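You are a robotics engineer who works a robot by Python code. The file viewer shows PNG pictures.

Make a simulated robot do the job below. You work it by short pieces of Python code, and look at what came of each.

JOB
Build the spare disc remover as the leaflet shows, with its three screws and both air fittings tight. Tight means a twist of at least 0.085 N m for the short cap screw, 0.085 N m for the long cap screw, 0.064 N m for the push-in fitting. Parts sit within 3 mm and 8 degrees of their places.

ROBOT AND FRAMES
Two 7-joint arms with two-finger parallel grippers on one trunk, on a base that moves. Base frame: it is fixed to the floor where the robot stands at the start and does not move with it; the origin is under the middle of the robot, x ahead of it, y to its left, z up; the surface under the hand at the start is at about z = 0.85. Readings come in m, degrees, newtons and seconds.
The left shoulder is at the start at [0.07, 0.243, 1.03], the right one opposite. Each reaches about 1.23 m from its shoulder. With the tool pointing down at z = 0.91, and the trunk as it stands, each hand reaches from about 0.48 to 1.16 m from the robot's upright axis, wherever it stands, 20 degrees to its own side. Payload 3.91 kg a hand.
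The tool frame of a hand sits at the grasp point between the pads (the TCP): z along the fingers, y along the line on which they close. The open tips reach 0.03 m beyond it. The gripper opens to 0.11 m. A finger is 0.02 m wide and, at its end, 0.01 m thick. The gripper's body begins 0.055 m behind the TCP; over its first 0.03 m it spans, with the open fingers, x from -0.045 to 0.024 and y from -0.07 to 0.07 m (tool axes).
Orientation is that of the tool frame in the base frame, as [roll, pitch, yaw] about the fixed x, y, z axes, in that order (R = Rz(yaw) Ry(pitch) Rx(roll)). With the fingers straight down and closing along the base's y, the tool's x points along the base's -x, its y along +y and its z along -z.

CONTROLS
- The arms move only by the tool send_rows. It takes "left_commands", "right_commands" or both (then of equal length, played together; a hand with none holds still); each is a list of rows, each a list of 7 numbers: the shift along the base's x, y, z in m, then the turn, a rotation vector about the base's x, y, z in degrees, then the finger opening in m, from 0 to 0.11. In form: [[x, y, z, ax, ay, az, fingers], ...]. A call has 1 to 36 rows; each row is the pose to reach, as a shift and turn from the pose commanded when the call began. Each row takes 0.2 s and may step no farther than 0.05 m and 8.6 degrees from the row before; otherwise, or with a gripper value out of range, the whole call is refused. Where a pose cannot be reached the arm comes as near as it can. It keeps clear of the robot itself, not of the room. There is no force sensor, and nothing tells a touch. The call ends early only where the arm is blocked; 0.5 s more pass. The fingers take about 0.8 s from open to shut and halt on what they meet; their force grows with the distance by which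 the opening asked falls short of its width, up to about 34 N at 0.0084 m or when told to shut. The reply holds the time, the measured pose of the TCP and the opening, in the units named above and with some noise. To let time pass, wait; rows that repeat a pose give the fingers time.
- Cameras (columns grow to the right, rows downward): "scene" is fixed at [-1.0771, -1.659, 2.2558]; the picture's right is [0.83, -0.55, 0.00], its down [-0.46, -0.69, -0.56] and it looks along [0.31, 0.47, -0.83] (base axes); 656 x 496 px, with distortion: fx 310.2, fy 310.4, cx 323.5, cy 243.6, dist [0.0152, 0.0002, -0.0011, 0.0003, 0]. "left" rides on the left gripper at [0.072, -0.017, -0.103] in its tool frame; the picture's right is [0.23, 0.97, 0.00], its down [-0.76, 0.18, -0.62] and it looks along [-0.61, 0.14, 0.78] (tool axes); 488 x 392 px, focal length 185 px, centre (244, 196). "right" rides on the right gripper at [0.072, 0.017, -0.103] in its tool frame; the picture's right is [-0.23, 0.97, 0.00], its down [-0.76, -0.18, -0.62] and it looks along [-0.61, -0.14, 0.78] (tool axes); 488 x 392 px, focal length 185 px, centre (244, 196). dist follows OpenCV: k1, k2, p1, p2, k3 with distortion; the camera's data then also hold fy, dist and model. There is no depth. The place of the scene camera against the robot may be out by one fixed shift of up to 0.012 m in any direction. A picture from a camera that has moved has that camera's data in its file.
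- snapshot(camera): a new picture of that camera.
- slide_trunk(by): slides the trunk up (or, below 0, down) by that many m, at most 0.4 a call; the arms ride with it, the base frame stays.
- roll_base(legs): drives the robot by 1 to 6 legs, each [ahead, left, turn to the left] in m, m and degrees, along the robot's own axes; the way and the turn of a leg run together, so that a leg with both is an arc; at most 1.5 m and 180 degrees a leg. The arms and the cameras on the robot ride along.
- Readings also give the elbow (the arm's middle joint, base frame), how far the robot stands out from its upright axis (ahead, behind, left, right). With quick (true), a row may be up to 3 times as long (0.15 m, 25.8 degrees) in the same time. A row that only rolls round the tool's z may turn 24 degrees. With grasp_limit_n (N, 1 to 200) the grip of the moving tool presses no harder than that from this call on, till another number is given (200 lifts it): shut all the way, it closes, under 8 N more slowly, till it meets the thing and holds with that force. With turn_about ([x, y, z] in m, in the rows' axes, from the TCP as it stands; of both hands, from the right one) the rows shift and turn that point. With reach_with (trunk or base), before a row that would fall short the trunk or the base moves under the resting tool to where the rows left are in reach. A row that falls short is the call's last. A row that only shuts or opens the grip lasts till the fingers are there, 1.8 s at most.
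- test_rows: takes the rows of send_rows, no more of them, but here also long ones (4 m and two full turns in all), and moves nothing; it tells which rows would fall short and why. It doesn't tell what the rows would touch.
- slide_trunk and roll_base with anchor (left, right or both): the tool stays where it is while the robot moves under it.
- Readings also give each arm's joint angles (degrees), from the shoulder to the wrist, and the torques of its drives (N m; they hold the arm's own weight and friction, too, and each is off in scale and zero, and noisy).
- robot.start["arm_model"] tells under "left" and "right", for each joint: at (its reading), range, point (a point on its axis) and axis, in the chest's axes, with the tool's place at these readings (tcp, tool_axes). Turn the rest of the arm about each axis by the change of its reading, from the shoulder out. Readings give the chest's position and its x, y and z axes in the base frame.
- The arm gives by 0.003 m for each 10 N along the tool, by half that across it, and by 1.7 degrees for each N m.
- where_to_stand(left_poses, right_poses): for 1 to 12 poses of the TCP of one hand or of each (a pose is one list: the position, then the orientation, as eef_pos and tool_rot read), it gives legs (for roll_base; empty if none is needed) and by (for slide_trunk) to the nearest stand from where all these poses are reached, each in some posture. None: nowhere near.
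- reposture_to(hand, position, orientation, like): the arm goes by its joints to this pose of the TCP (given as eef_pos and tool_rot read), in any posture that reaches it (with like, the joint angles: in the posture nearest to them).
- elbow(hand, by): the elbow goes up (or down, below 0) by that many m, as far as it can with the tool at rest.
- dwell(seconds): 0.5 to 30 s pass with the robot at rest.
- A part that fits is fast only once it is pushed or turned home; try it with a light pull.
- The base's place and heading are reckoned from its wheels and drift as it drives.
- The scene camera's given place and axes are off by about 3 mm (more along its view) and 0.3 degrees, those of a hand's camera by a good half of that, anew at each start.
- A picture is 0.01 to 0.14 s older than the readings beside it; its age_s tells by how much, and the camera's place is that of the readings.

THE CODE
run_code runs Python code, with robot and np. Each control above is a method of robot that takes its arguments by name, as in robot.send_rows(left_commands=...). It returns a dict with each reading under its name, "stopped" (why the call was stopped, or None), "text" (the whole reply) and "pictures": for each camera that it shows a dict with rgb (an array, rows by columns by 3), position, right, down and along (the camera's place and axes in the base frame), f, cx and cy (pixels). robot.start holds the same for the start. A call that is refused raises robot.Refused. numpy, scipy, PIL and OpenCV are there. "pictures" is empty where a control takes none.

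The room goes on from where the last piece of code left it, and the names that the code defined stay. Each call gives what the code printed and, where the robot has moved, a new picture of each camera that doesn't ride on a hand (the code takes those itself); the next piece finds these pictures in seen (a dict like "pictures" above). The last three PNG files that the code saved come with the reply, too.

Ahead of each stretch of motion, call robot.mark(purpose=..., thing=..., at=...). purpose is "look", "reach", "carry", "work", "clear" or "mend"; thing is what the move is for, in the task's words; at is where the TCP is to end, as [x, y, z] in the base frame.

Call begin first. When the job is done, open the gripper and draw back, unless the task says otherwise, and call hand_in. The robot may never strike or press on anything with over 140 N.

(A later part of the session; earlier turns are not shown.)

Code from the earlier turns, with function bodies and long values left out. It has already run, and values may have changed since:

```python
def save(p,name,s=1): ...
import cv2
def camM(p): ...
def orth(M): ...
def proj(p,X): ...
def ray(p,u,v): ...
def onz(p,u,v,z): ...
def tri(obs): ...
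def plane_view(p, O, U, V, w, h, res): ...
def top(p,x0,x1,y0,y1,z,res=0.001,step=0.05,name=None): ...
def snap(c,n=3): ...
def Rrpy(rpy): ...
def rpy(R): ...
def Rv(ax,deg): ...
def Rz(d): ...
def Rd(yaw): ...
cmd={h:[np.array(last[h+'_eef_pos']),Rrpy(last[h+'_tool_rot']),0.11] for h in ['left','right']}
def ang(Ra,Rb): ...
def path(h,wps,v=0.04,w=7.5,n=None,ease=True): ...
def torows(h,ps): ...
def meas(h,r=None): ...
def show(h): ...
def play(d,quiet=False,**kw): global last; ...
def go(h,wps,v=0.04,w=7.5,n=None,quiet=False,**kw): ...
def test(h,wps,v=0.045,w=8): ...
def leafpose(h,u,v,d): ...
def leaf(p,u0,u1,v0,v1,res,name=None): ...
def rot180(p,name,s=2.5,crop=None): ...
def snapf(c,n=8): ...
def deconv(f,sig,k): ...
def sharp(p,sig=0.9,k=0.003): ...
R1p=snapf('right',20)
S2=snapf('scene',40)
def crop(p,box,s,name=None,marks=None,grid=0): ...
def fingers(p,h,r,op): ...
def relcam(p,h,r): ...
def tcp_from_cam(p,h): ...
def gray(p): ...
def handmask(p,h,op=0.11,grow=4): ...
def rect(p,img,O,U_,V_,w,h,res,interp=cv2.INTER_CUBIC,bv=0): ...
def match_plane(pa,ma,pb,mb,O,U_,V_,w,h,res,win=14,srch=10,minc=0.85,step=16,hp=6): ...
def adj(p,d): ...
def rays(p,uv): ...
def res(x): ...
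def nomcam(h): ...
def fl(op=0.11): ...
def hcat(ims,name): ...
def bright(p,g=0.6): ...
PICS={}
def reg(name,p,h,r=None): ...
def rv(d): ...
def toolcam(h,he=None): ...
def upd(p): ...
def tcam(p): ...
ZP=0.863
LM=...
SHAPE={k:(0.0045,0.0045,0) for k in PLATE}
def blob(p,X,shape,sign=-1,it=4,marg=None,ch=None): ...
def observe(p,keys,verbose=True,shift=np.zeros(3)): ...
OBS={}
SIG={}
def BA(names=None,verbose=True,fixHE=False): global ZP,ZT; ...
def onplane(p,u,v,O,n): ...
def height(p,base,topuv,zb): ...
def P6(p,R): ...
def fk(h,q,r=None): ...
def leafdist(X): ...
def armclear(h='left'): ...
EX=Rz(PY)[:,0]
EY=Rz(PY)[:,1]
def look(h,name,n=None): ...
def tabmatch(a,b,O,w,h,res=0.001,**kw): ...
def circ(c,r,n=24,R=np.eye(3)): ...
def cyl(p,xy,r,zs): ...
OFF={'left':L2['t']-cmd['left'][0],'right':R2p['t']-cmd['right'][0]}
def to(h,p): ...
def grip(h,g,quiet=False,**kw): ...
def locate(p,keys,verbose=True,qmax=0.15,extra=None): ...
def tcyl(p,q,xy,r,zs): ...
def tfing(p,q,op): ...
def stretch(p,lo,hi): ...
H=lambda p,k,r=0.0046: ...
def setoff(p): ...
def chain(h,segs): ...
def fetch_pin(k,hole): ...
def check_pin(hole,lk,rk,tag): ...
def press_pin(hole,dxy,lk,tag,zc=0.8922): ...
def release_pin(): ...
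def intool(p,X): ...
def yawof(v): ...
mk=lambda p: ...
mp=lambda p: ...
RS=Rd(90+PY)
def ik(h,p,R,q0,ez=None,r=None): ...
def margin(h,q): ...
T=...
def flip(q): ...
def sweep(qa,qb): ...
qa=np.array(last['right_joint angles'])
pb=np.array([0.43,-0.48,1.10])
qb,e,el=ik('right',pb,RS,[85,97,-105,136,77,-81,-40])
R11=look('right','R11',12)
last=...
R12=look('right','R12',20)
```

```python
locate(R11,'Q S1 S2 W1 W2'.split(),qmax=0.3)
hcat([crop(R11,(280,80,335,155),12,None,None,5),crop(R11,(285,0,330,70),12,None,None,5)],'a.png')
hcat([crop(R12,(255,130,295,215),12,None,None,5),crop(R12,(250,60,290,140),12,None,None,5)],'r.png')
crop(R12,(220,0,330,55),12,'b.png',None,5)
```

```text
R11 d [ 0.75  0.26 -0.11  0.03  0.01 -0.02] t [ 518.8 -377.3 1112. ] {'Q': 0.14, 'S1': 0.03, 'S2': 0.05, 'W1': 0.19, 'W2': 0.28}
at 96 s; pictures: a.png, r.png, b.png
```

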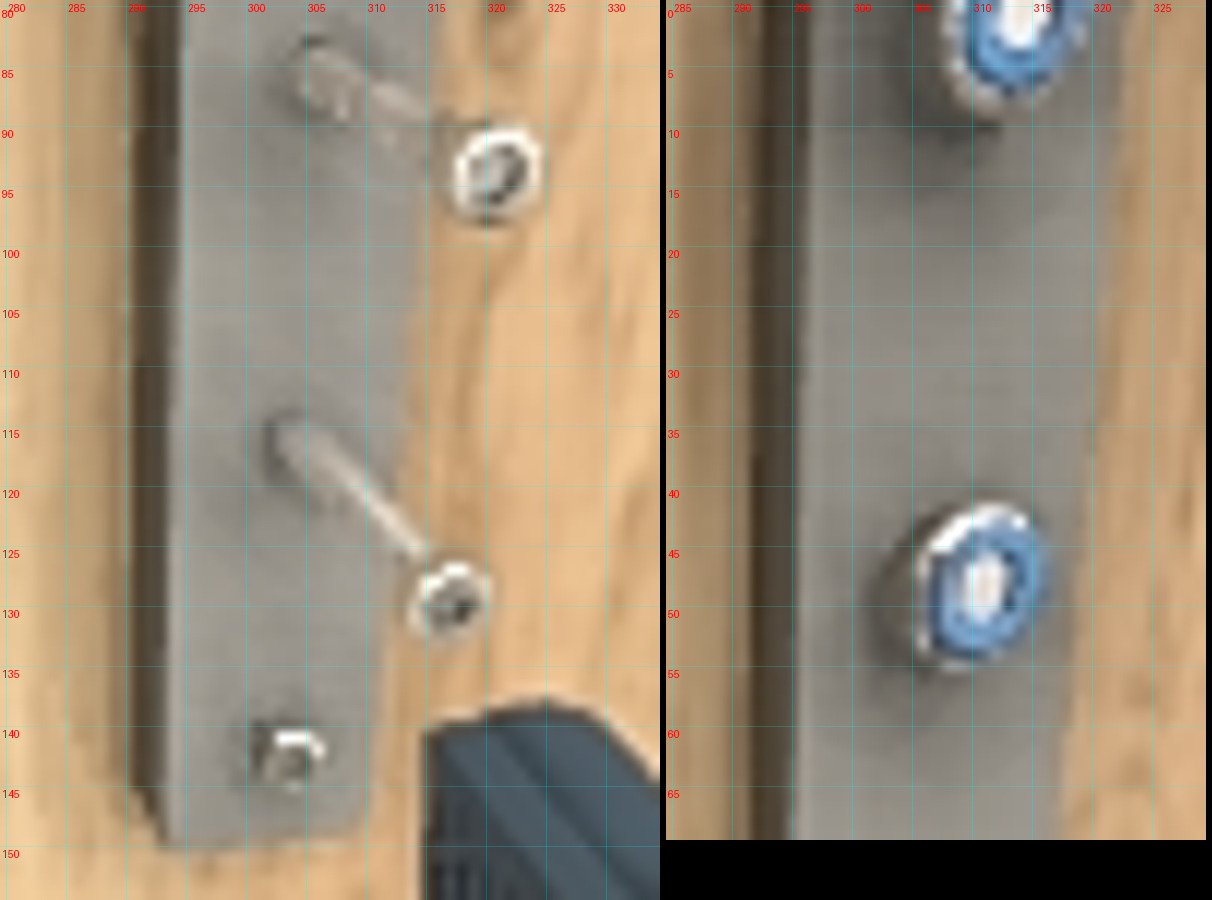

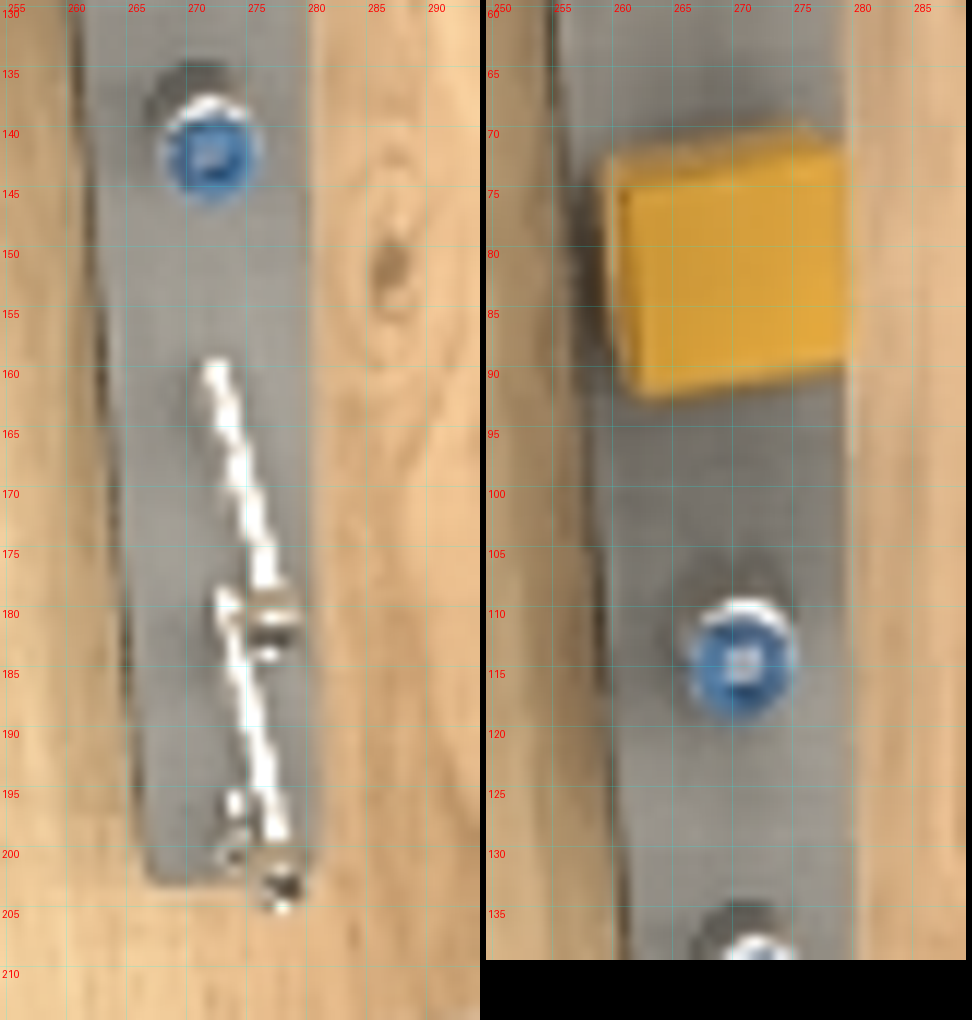

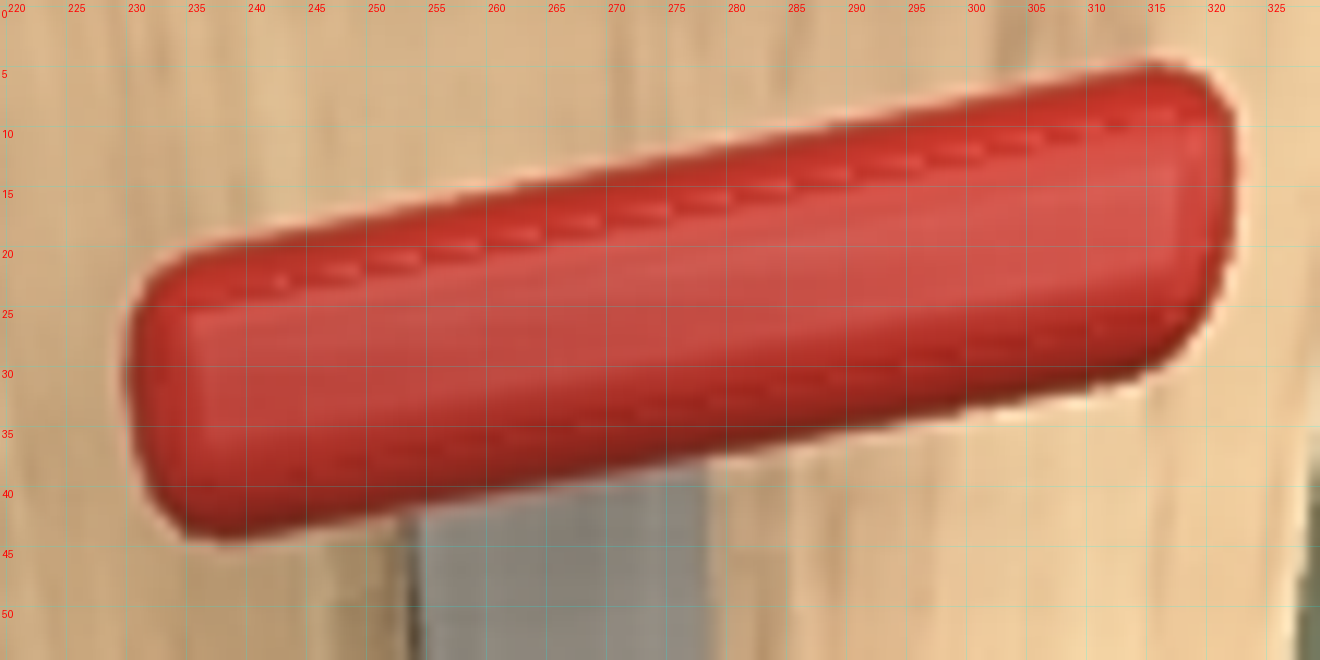

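```python
RK=dict(SS=dict(R1=(177.1,80.3),R11=(303.8,142.6),R12=(274.3,200.7)),LS1=dict(R1=(119.2,87.4),R11=(317.1,129.8),R12=(278,203.4)),LS2=dict(R1=(77.8,87.1),R11=(320.9,93.8),R12=(276.9,182.5)),F1=dict(R1=(73,79),R11=(311.3,48.4),R12=(271.9,142.5)),F2=dict(R1=(38.7,79.4),R12=(270.7,114.9)))
for k,o in RK.items():
    X,e=tri([(PICS[n],*uv) for n,uv in o.items()]); print(k,np.round(X,4),e); LM[k]=X; SIG[k]=0.3
    for n,uv in o.items(): OBS[(n,k)]=np.array(uv,float)
for z in [0.95,0.96,0.97,0.98]:
    a=onz(R12,229.7,32.5,z);b=onz(R12,322.7,17,z); print(z,np.round((a+b)/2,4),np.linalg.norm(a-b),yawof(a-b),np.linalg.norm(onz(R12,274,12.7,z)-onz(R12,275,38.3,z)))
print(LM['F2']+2*(LM['F2']-LM['SS'])/4)
off=np.array([-1.8,-1.5]); print(tri([(R12,274.5,25),(S2,413.8-off[0],137-off[1])]))
test('right',[([0.445,-0.34,1.03],RS,0.05),([0.439,-0.2835,0.96],RS,0.025),([0.439,-0.2835,0.895],RS,0.02)])
```

```text
SS [ 0.438  -0.2793  0.8891] [array([0.1, 0.4]), array([0.5, 0.2]), array([-0.2, -0.3])]
LS1 [ 0.427  -0.3242  0.9515] [array([0.4, 0.3]), array([ 0.7, -0.3]), array([-0.3,  0. ])]
LS2 [ 0.4164 -0.3691  0.9513] [array([0.6, 0.4]), array([ 0.5, -0.4]), array([-0.1,  0.1])]
F1 [ 0.4051 -0.4133  0.8944] [array([0.8, 0.8]), array([ 0.6, -0.5]), array([0.1, 0. ])]
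F2 [ 0.3942 -0.4584  0.8953] [array([0.1, 0.2]), array([ 0.1, -0. ])]
0.95 [ 0.3675 -0.5565  0.95  ] 0.09321319325776363 -14.417003205454058 0.019330238319737382
0.96 [ 0.3689 -0.5563  0.96  ] 0.08953079678475188 -14.417003205454089 0.01856659533183713
0.97 [ 0.3703 -0.5561  0.97  ] 0.08584840031174013 -14.417003205454117 0.017802952343936983
0.98 [ 0.3717 -0.556   0.98  ] 0.0821660038387284 -14.417003205454066 0.01703930935603674
[ 0.37234396 -0.54799841  0.89841752]
(array([ 0.37077828, -0.55805285,  0.96079269]), [array([-1.5, -1.5]), array([-0.3, -0.1])])
every row is in reach
at 96 s; pictures: scene
```

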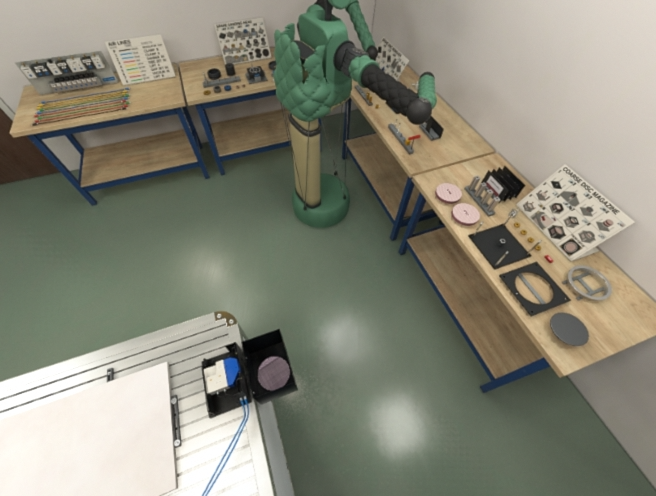

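```python
print(tri([(R1p,147,79),(R11,303.6,116),(R12,273,179.5)]))
OFF['right']=np.array([-0.0005,0,-0.0005])
robot.mark(purpose='reach',thing='short cap screw',at=[0.438,-0.2793,0.913])
e=to('right',np.r_[LM['SS'][:2],0.932])
go('right',[([0.438,-0.32,1.02],RS,0.05),(e+[0,-0.004,0.04],RS,0.03),(e,RS,0.022)],v=0.04); print(last['right_elbow'])
R13=look('right','R13',20)
crop(R13,(190,60,300,200),8,'r.png',cyl(R13,LM['SS'],0.0045,[0.889,0.884]),5)
```

```text
(array([ 0.42699146, -0.32396097,  0.87614122]), [array([ 0.6, -0. ]), array([ 0.5, -1.2]), array([-0.3,  0.6])])
right pos [ 0.4379 -0.2792  0.934 ] err mm [-0.6  0.1  1.5] rot err [-0.2  0.2  0.1] open 0.0219 q [61.5, 68.4, -97.6, 138.2, 56.5, -76.3, -6.7] t 98.0
[0.2712, -0.7316, 1.2689]
at 98 s; pictures: scene, r.png
```

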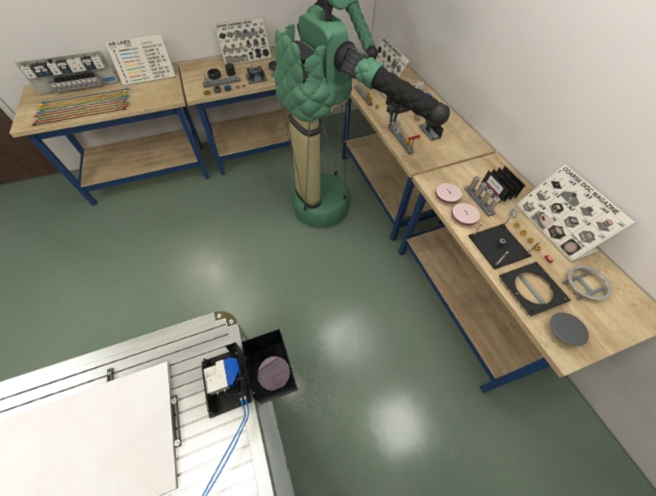

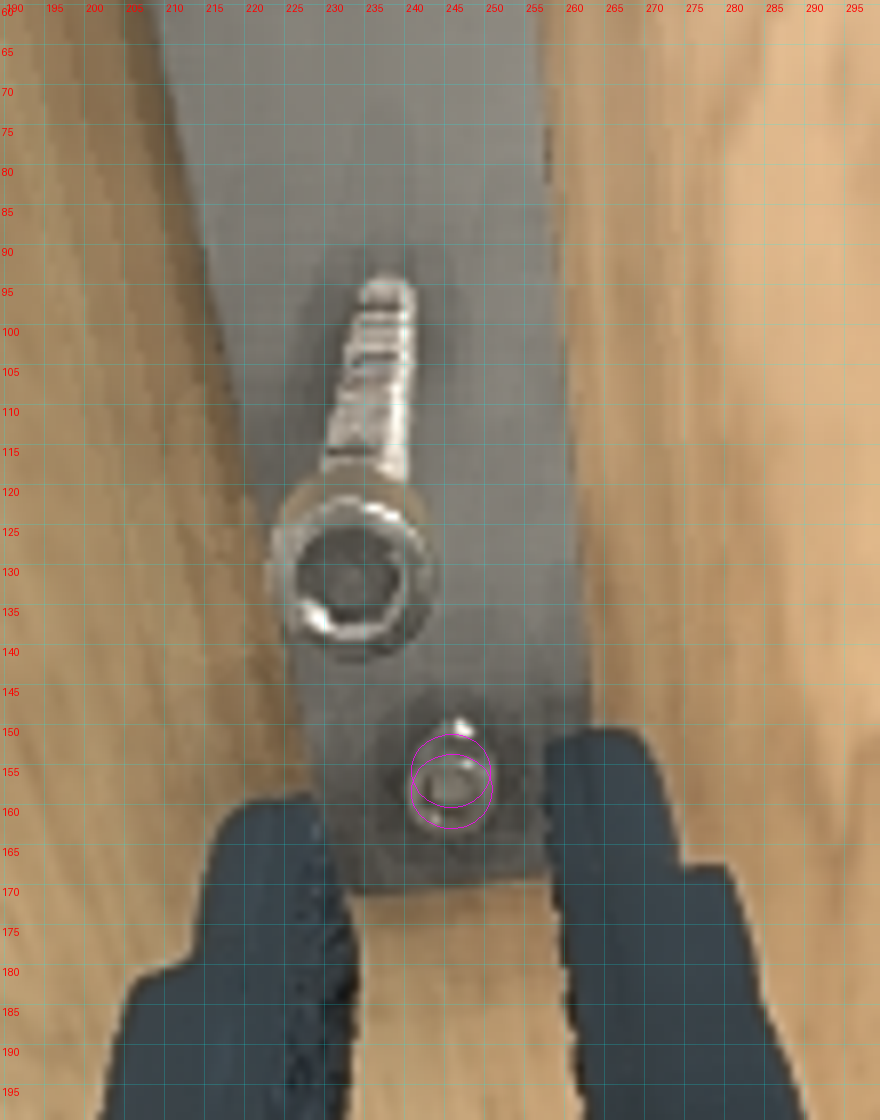

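```python
hcat([crop(R13,(218,114,250,146),24),crop(stretch(R13,20,160),(234,142,258,170),24)],'a.png')
print(setoff(R13))
pg=np.r_[LM['SS'][:2],0.912]
go('right',[(to('right',pg),RS,0.018)],v=0.012,n=2)
grip('right',0.0)
R14=look('right','R14',20)
crop(bright(R14),(210,100,280,200),10,'r.png',cyl(R14,LM['SS'],0.0045,[0.889,0.884])+cyl(R14,LM['SS'],0.0025,[0.876]),5)
```

```text
[-0.  -0.9  0.6]
right pos [ 0.4378 -0.278   0.9128] err mm [-0.2  0.5  1.4] rot err [-0.1  0.3  0.1] open 0.0181 q [59.9, 67.4, -98.2, 136.6, 54.7, -75.1, -6.5] t 98.9
right pos [ 0.438  -0.2783  0.9125] err mm [-0.   0.2  1.1] rot err [ 0.   0.3 -0. ] open 0.0089 q [59.9, 67.4, -98.2, 136.5, 54.8, -75.0, -6.6] t 99.7
at 100 s; pictures: scene, a.png, r.png
```

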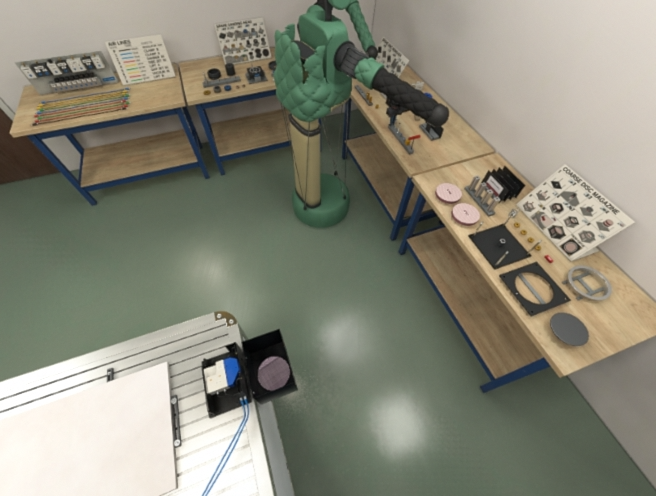

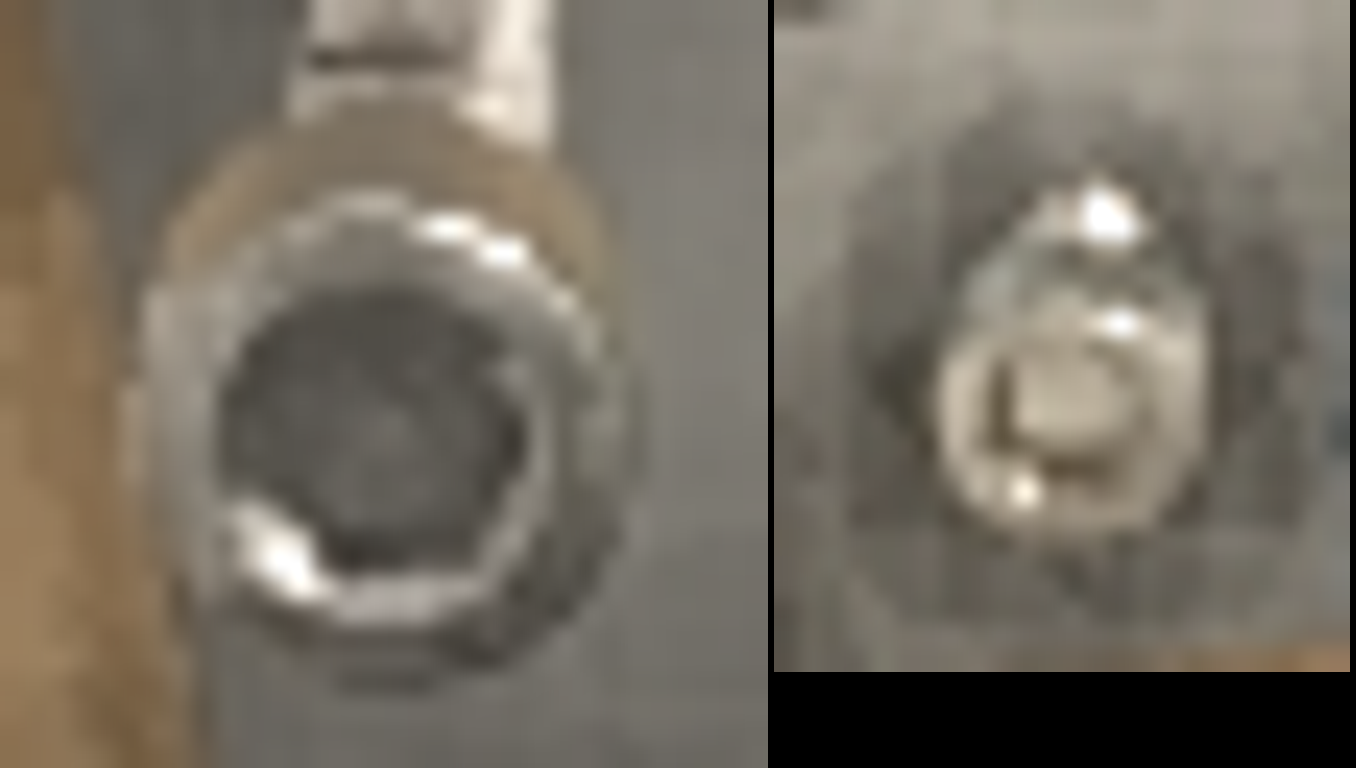

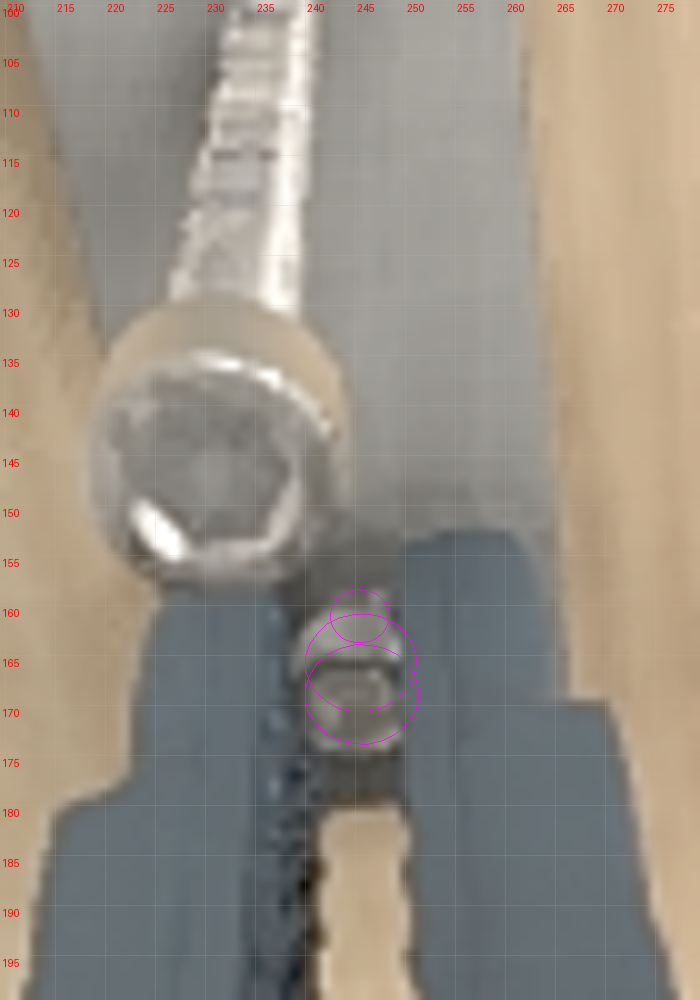

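```python
c=cmd['right'][0].copy(); OFF['right']=np.array([-0.0003,-0.0003,0.001]); e=to('right',np.r_[LM['H4'][:2],0.926])
segs=[([(c+[0,0,0.024],)],dict(n=2)),([([0.50,-0.24,0.955],),(e-EY*0.09+[0,0,0.025],),(e-EY*0.03+[0,0,0.015],)],dict(v=0.042,ease=False)),([(e-EY*0.008+[0,0,0.008],)],dict(n=1)),([(e+[0,0,0.003],)],dict(n=1)),([(e,)],dict(n=1))]
ps=chain('right',segs); print(len(ps),robot.test_rows(right_commands=torows('right',ps))['text'])
robot.mark(purpose='carry',thing='short cap screw',at=[0.653,-0.035,0.905])
play({'right':ps})
R15=look('right','R15',30)
rot180(bright(R15),'r.png',3,(0,0,488,240)); crop(stretch(R15,0,140),(195,115,295,195),13,'a.png',None,5)
```

```text
13 every row is in reach
right pos [ 0.6529 -0.0328  0.9256] err mm [-0.6  1.9  0.6] rot err [-0.1  0.2 -0. ] open 0.0089 q [67.2, 33.4, -92.2, 109.2, 66.7, -82.6, -3.7] t 103.2
at 103 s; pictures: scene, r.png, a.png
```

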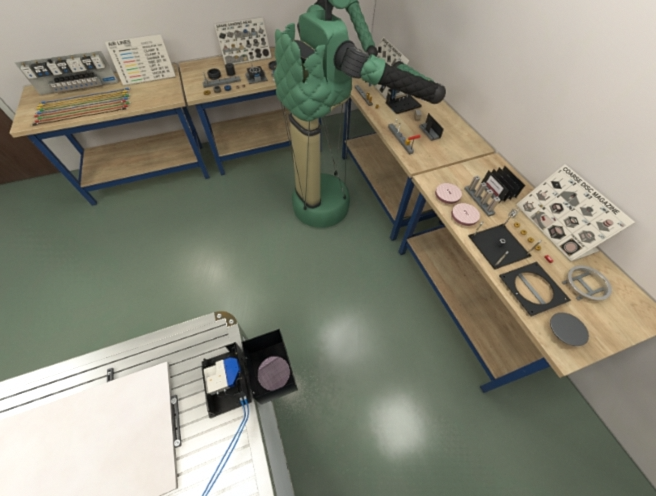

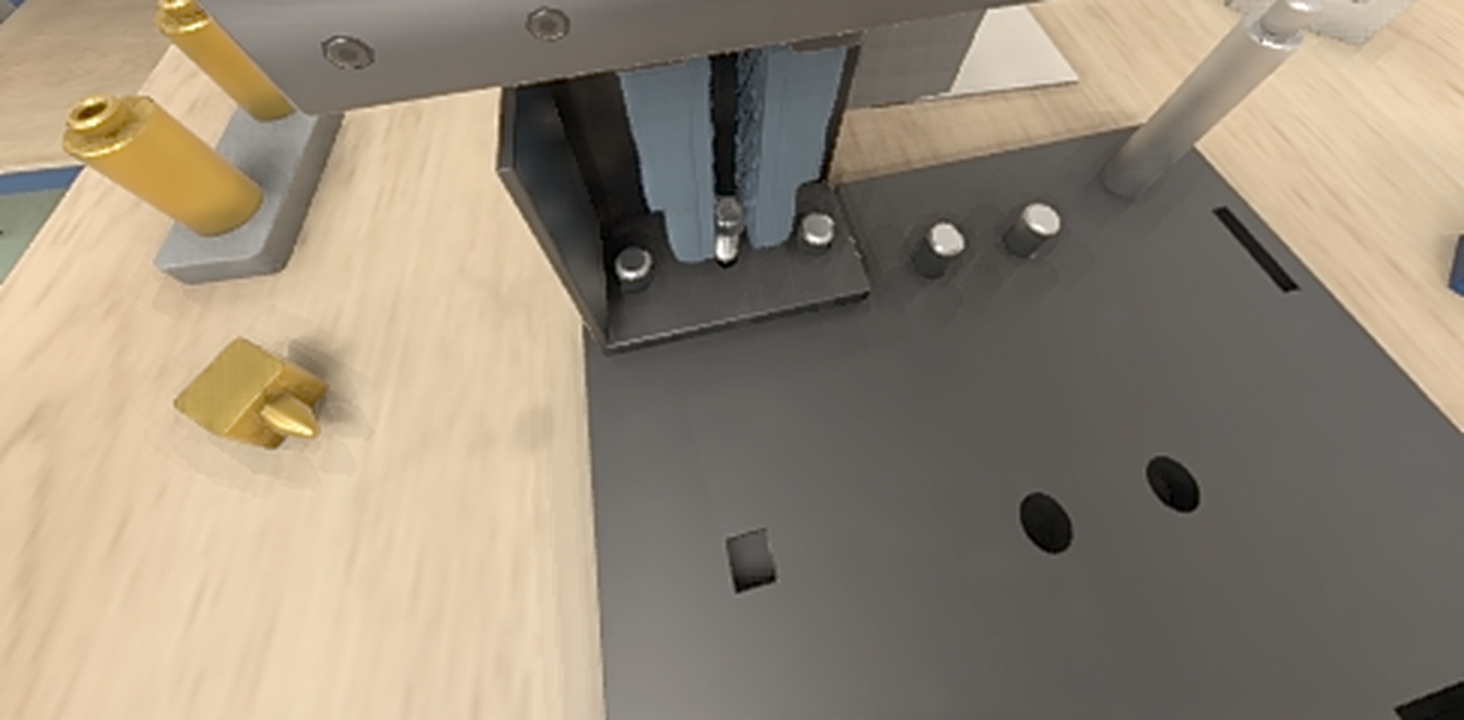

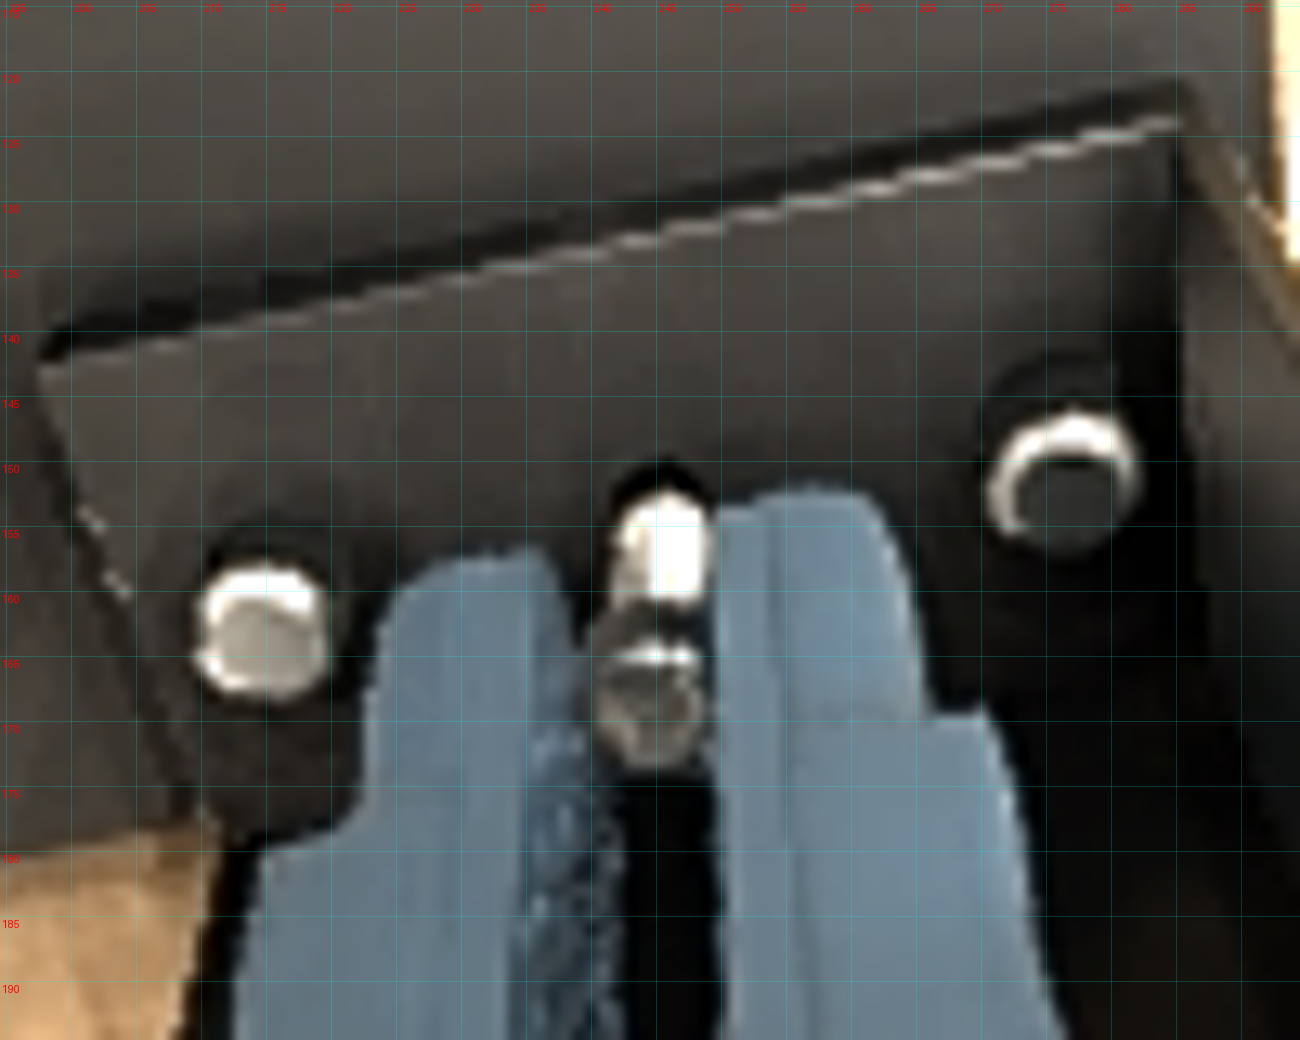

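```python
ex={k:blob(R15,LM[k],SHAPE[k],sign=1)[1] for k in['T1','T2']}; ex.update(T3=np.array([214.8,163.9]),T5=np.array([276.4,152.6]))
locate(R15,'S1 S2 W3'.split(),extra=ex,qmax=0.2); print(setoff(R15))
tc=tcam(R15); hd=onz(tc,244.6,168.7,0.0232); print('head in tool',np.round(hd*1000,2))
for L in (0.018,0.02,0.022,0.024,0.026): print(L,np.round(proj(tc,circ([hd[0],hd[1],0.0232+L],0.003)).min(0),1))
print('hole - head',np.round((LM['H4']-(R15['t']+R15['R']@hd))*1000,1))
crop(stretch(R15,0,140),(230,143,262,180),25,'a.png',tcyl(R15,R15,hd[:2],0.005,[0.0232])+tcyl(R15,R15,hd[:2],0.003,[0.0452])+cyl(R15,LM['H4'],0.0033,[ZP+0.007]),5)
```

```text
R15 d [ 0.47 -1.47 -0.52 -0.08 -0.18  0.29] t [653.  -35.1 924.6] {'S1': 0.12, 'S2': 0.4, 'W3': 0.07, 'T1': 0.32, 'T2': 0.51, 'T3': 0.42, 'T5': 1.71}
[-0.5 -0.4 -0.4]
head in tool [ 1.28 -0.33 23.2 ]
0.018 [241.1 154.9]
0.02 [241.1 153.8]
0.022 [241.1 152.8]
0.024 [241.2 151.8]
0.026 [241.2 150.8]
hole - head [  0.1   1.5 -38.1]
at 103 s; pictures: a.png
```

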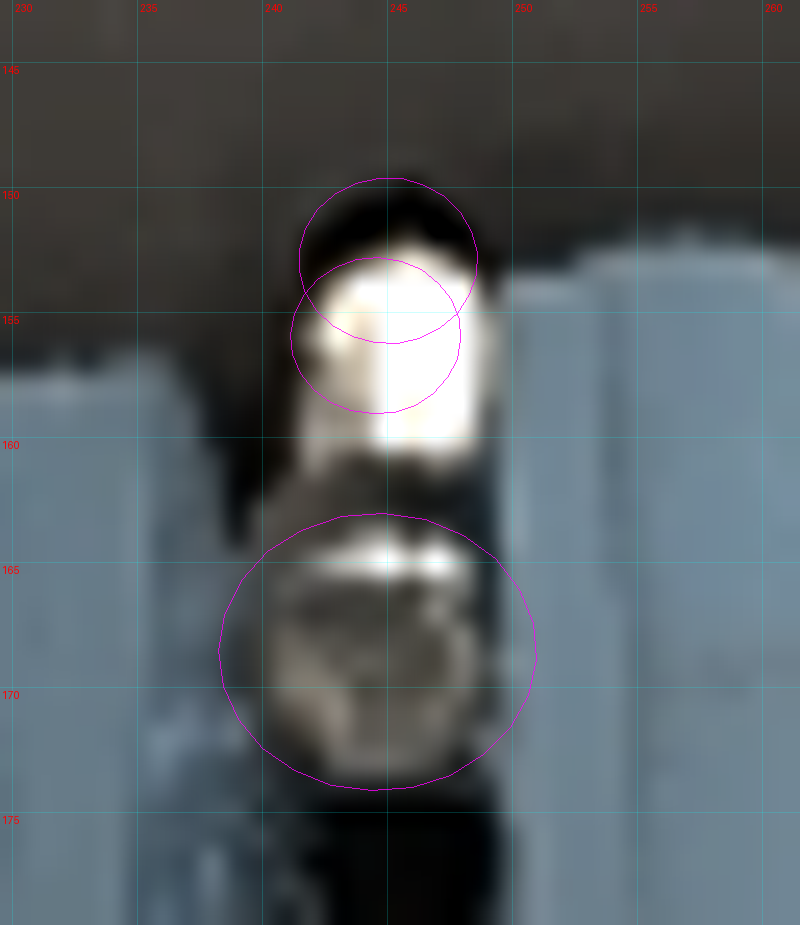

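```python
print({k:np.round(proj(R15,LM[k])-OBS[('R15',k)],2) for k in 'S1 S2 W3 T1 T2 T3 T5'.split()})
mk=sum([cyl(R15,LM[k],0.0045,[LM[k][2]]) for k in 'T1 T2 T3 T5 S1 S2 Q'.split()],[])
crop(bright(R15),(80,40,300,190),7,'a.png',mk,10)
```

```text
{'S1': array([-0.12,  0.  ]), 'S2': array([0. , 0.4]), 'W3': array([-0.06,  0.01]), 'T1': array([ 0.08, -0.31]), 'T2': array([ 0.47, -0.21]), 'T3': array([-0.04, -0.42]), 'T5': array([ 0.43, -1.65])}
at 103 s; pictures: a.png
```

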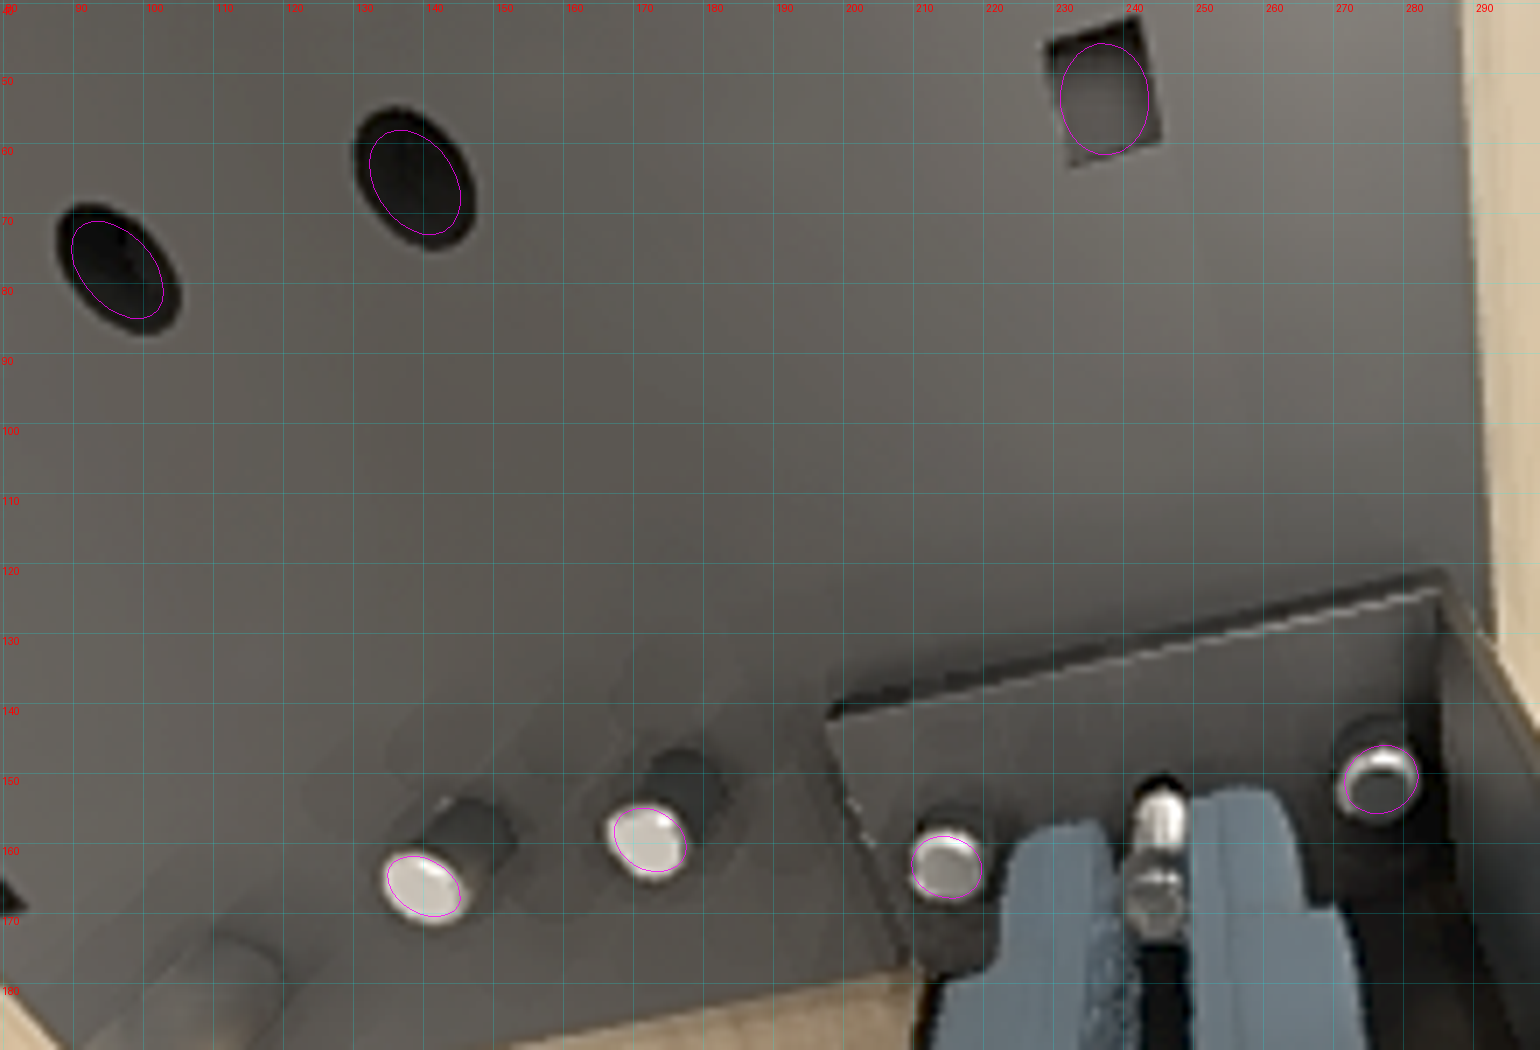

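```python
def pinTop(p,k,guess):
    b=blob(p,LM[k],SHAPE[k],sign=1); return b[1]
ex.update(T3=np.array([214.8,163.2]),T5=np.array([276.3,151.5])); locate(R15,'S1 S2 W3'.split(),extra=ex,qmax=0.2)
print('hole - head',np.round((LM['H4']-(R15['t']+R15['R']@hd))*1000,1))
c=cmd['right'][0]+[0.0004,0.0013,0]
play({'right':[(c-[0,0,0.004],RS,0),(c-[0,0,0.007],RS,0)]})
R16=look('right','R16',30)
def track(pa,pb,k,win=7,srch=12):
    u,v=OBS[(pa['name'],k)]; g=proj(pb,LM[k])+(OBS[(pa['name'],k)]-proj(pa,LM[k]))
    T_=cv2.getRectSubPix(cv2.resize(gray(pa),None,fx=4,fy=4,interpolation=cv2.INTER_CUBIC),(8*win+1,8*win+1),(4*u+1.5,4*v+1.5))
    I=cv2.getRectSubPix(cv2.resize(gray(pb),None,fx=4,fy=4,interpolation=cv2.INTER_CUBIC),(8*win+1+2*srch,8*win+1+2*srch),(4*g[0]+1.5,4*g[1]+1.5))
    S=cv2.matchTemplate(I,T_,cv2.TM_CCOEFF_NORMED); i,j=np.unravel_index(S.argmax(),S.shape)
    return g+np.array([j-srch,i-srch])/4
ex={k:track(R15,R16,k) for k in['T1','T2','T3','T5']}; locate(R16,'S1 S2 W3'.split(),extra=ex,qmax=0.2); print(setoff(R16))
print('hole - head',np.round((LM['H4']-(R16['t']+R16['R']@hd))*1000,1))
hcat([crop(stretch(R16,0,140),(230,143,262,180),22,None,cyl(R16,LM['H4'],0.0033,[ZP+0.007]),5),crop(stretch(R16,0,255),(230,143,262,180),22)],'a.png')
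```

```text
R15 d [ 0.52 -1.36 -0.16 -0.08 -0.09  0.24] t [653.1 -35.  925. ] {'S1': 0.11, 'S2': 0.34, 'W3': 0.03, 'T1': 0.46, 'T2': 0.62, 'T3': 0.07, 'T5': 0.98}
hole - head [  0.1   1.4 -38.4]
right pos [ 0.6539 -0.0322  0.9187] err mm [-0.   1.2  0.7] rot err [-0.1  0.2 -0. ] open 0.0089 q [66.8, 33.1, -92.4, 108.7, 66.3, -82.3, -3.8] t 104.0
R16 d [-0.36 -1.08 -0.18 -0.1  -0.06  0.23] t [653.4 -33.8 917.9] {'S1': 0.1, 'S2': 0.34, 'W3': 0.05, 'T1': 0.48, 'T2': 0.63, 'T3': 0.09, 'T5': 1.08}
[-0.6 -0.4 -0.1]
hole - head [ -0.2   0.2 -31.4]
at 104 s; pictures: scene, a.png
```

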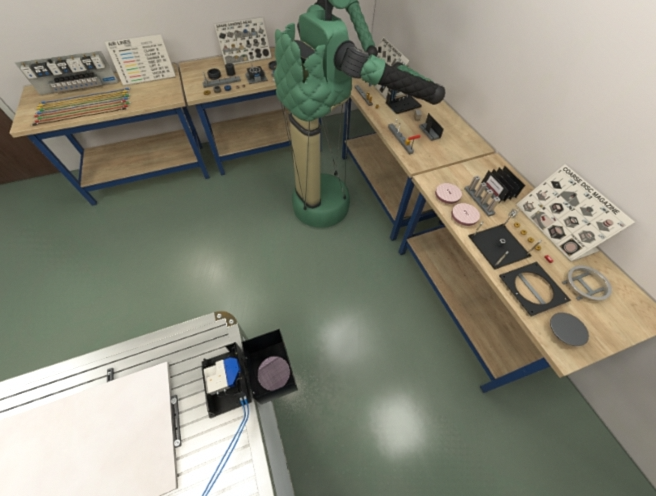

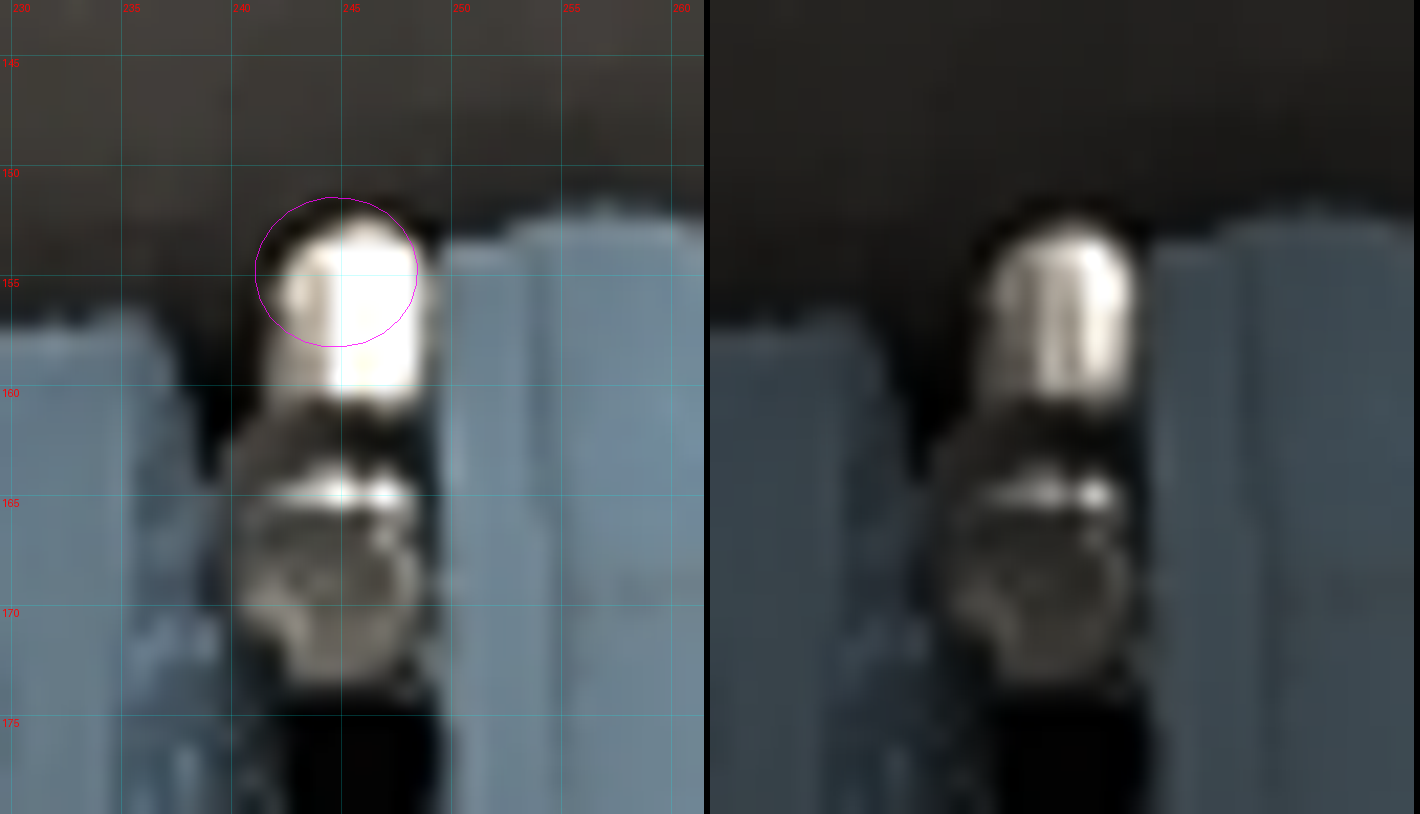

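```python
c=cmd['right'][0]+[0.0002,0.0001,0]; tq0=np.array(last['right_joint torques'])
play({'right':[(c-[0,0,z],RS,0) for z in (0.003,0.007,0.011)]})
print(np.round(np.array(last['right_joint torques'])-tq0,1))
R17=look('right','R17',30)
ex={k:track(R16,R17,k) for k in['T1','T2','T3','T5']}; locate(R17,'S1 S2 W3'.split(),extra=ex,qmax=0.2); print('give',np.round((R17['t']-cmd['right'][0]-OFF['right'])*1000,1))
print('hole - head',np.round((LM['H4']-(R17['t']+R17['R']@hd))*1000,1))
hcat([crop(stretch(R17,0,140),(230,143,262,180),22,None,cyl(R17,LM['H4'],0.0033,[ZP+0.007]),5),crop(stretch(R16,0,140),(230,143,262,180),22)],'a.png')
```

```text
right pos [ 0.6543 -0.0339  0.9072] err mm [ 0.2 -0.6  0.2] rot err [-0.2  0.3 -0. ] open 0.0089 q [66.1, 33.0, -92.7, 108.0, 65.6, -81.6, -4.1] t 104.8
[1.  0.3 0.2 2.1 0.  0.  0.2]
R17 d [-0.66  0.13 -0.63 -0.1  -0.08  0.23] t [653.5 -34.5 906.3] {'S1': 0.08, 'S2': 0.36, 'W3': 0.06, 'T1': 0.59, 'T2': 0.75, 'T3': 0.34, 'T5': 0.91}
give [-0.  -0.8 -0.6]
hole - head [ -0.3   0.9 -19.8]
at 105 s; pictures: scene, a.png
```

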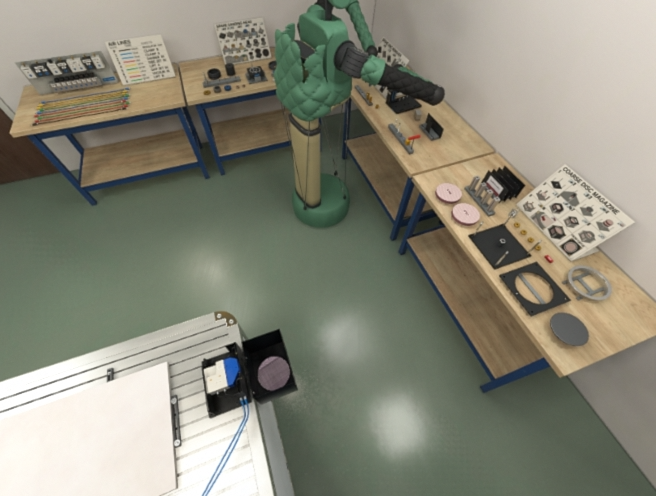

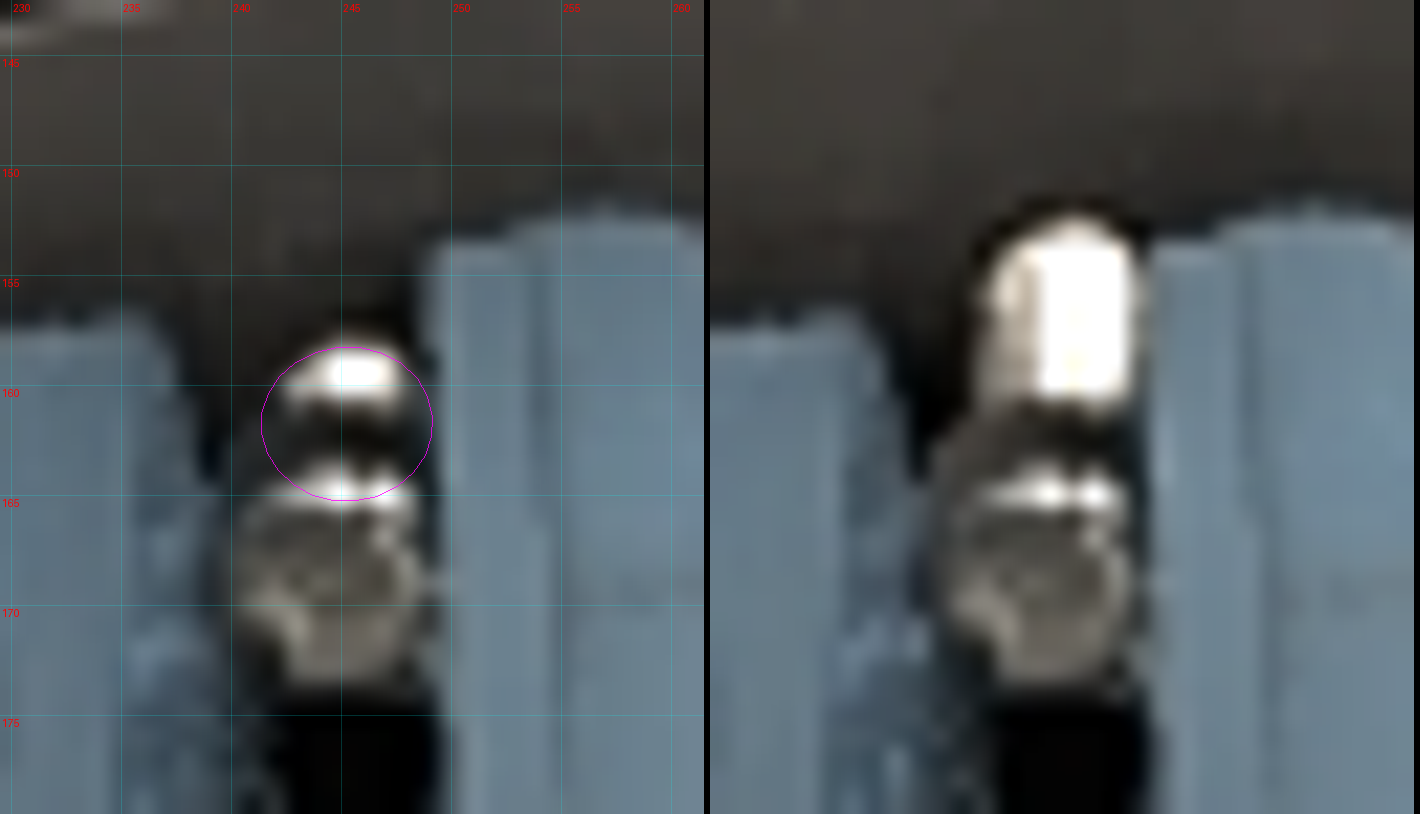

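```python
c=cmd['right'][0]+[0,0.0003,-0.0022]
play({'right':[(c,RS,0),(c,RS,0.016)]})
R18=look('right','R18',30)
ex={k:track(R17,R18,k,win=6) for k in['T1','T2']}; locate(R18,'S1 S2 W3'.split(),extra=ex,qmax=0.2); print('give',np.round((R18['t']-cmd['right'][0]-OFF['right'])*1000,1))
hcat([crop(stretch(R18,0,140),(230,143,262,180),22,None,cyl(R18,LM['H4'],0.005,[0.876,0.879,0.882]),5),crop(stretch(R18,0,140),(230,143,262,180),22)],'a.png')
```

```text
right pos [ 0.6528 -0.0333  0.9046] err mm [-1.3 -0.3 -0.2] rot err [-0.1  0.  -0. ] open 0.0161 q [66.0, 33.0, -92.8, 108.0, 65.3, -81.5, -4.0] t 105.7
R18 d [-0.03 -0.01  0.32 -0.1  -0.05  0.19] t [653.6 -34.2 904.8] {'S1': 0.14, 'S2': 0.14, 'W3': 0.09, 'T1': 0.46, 'T2': 1.06}
give [ 0.  -0.8  0.1]
at 106 s; pictures: scene, a.png
```

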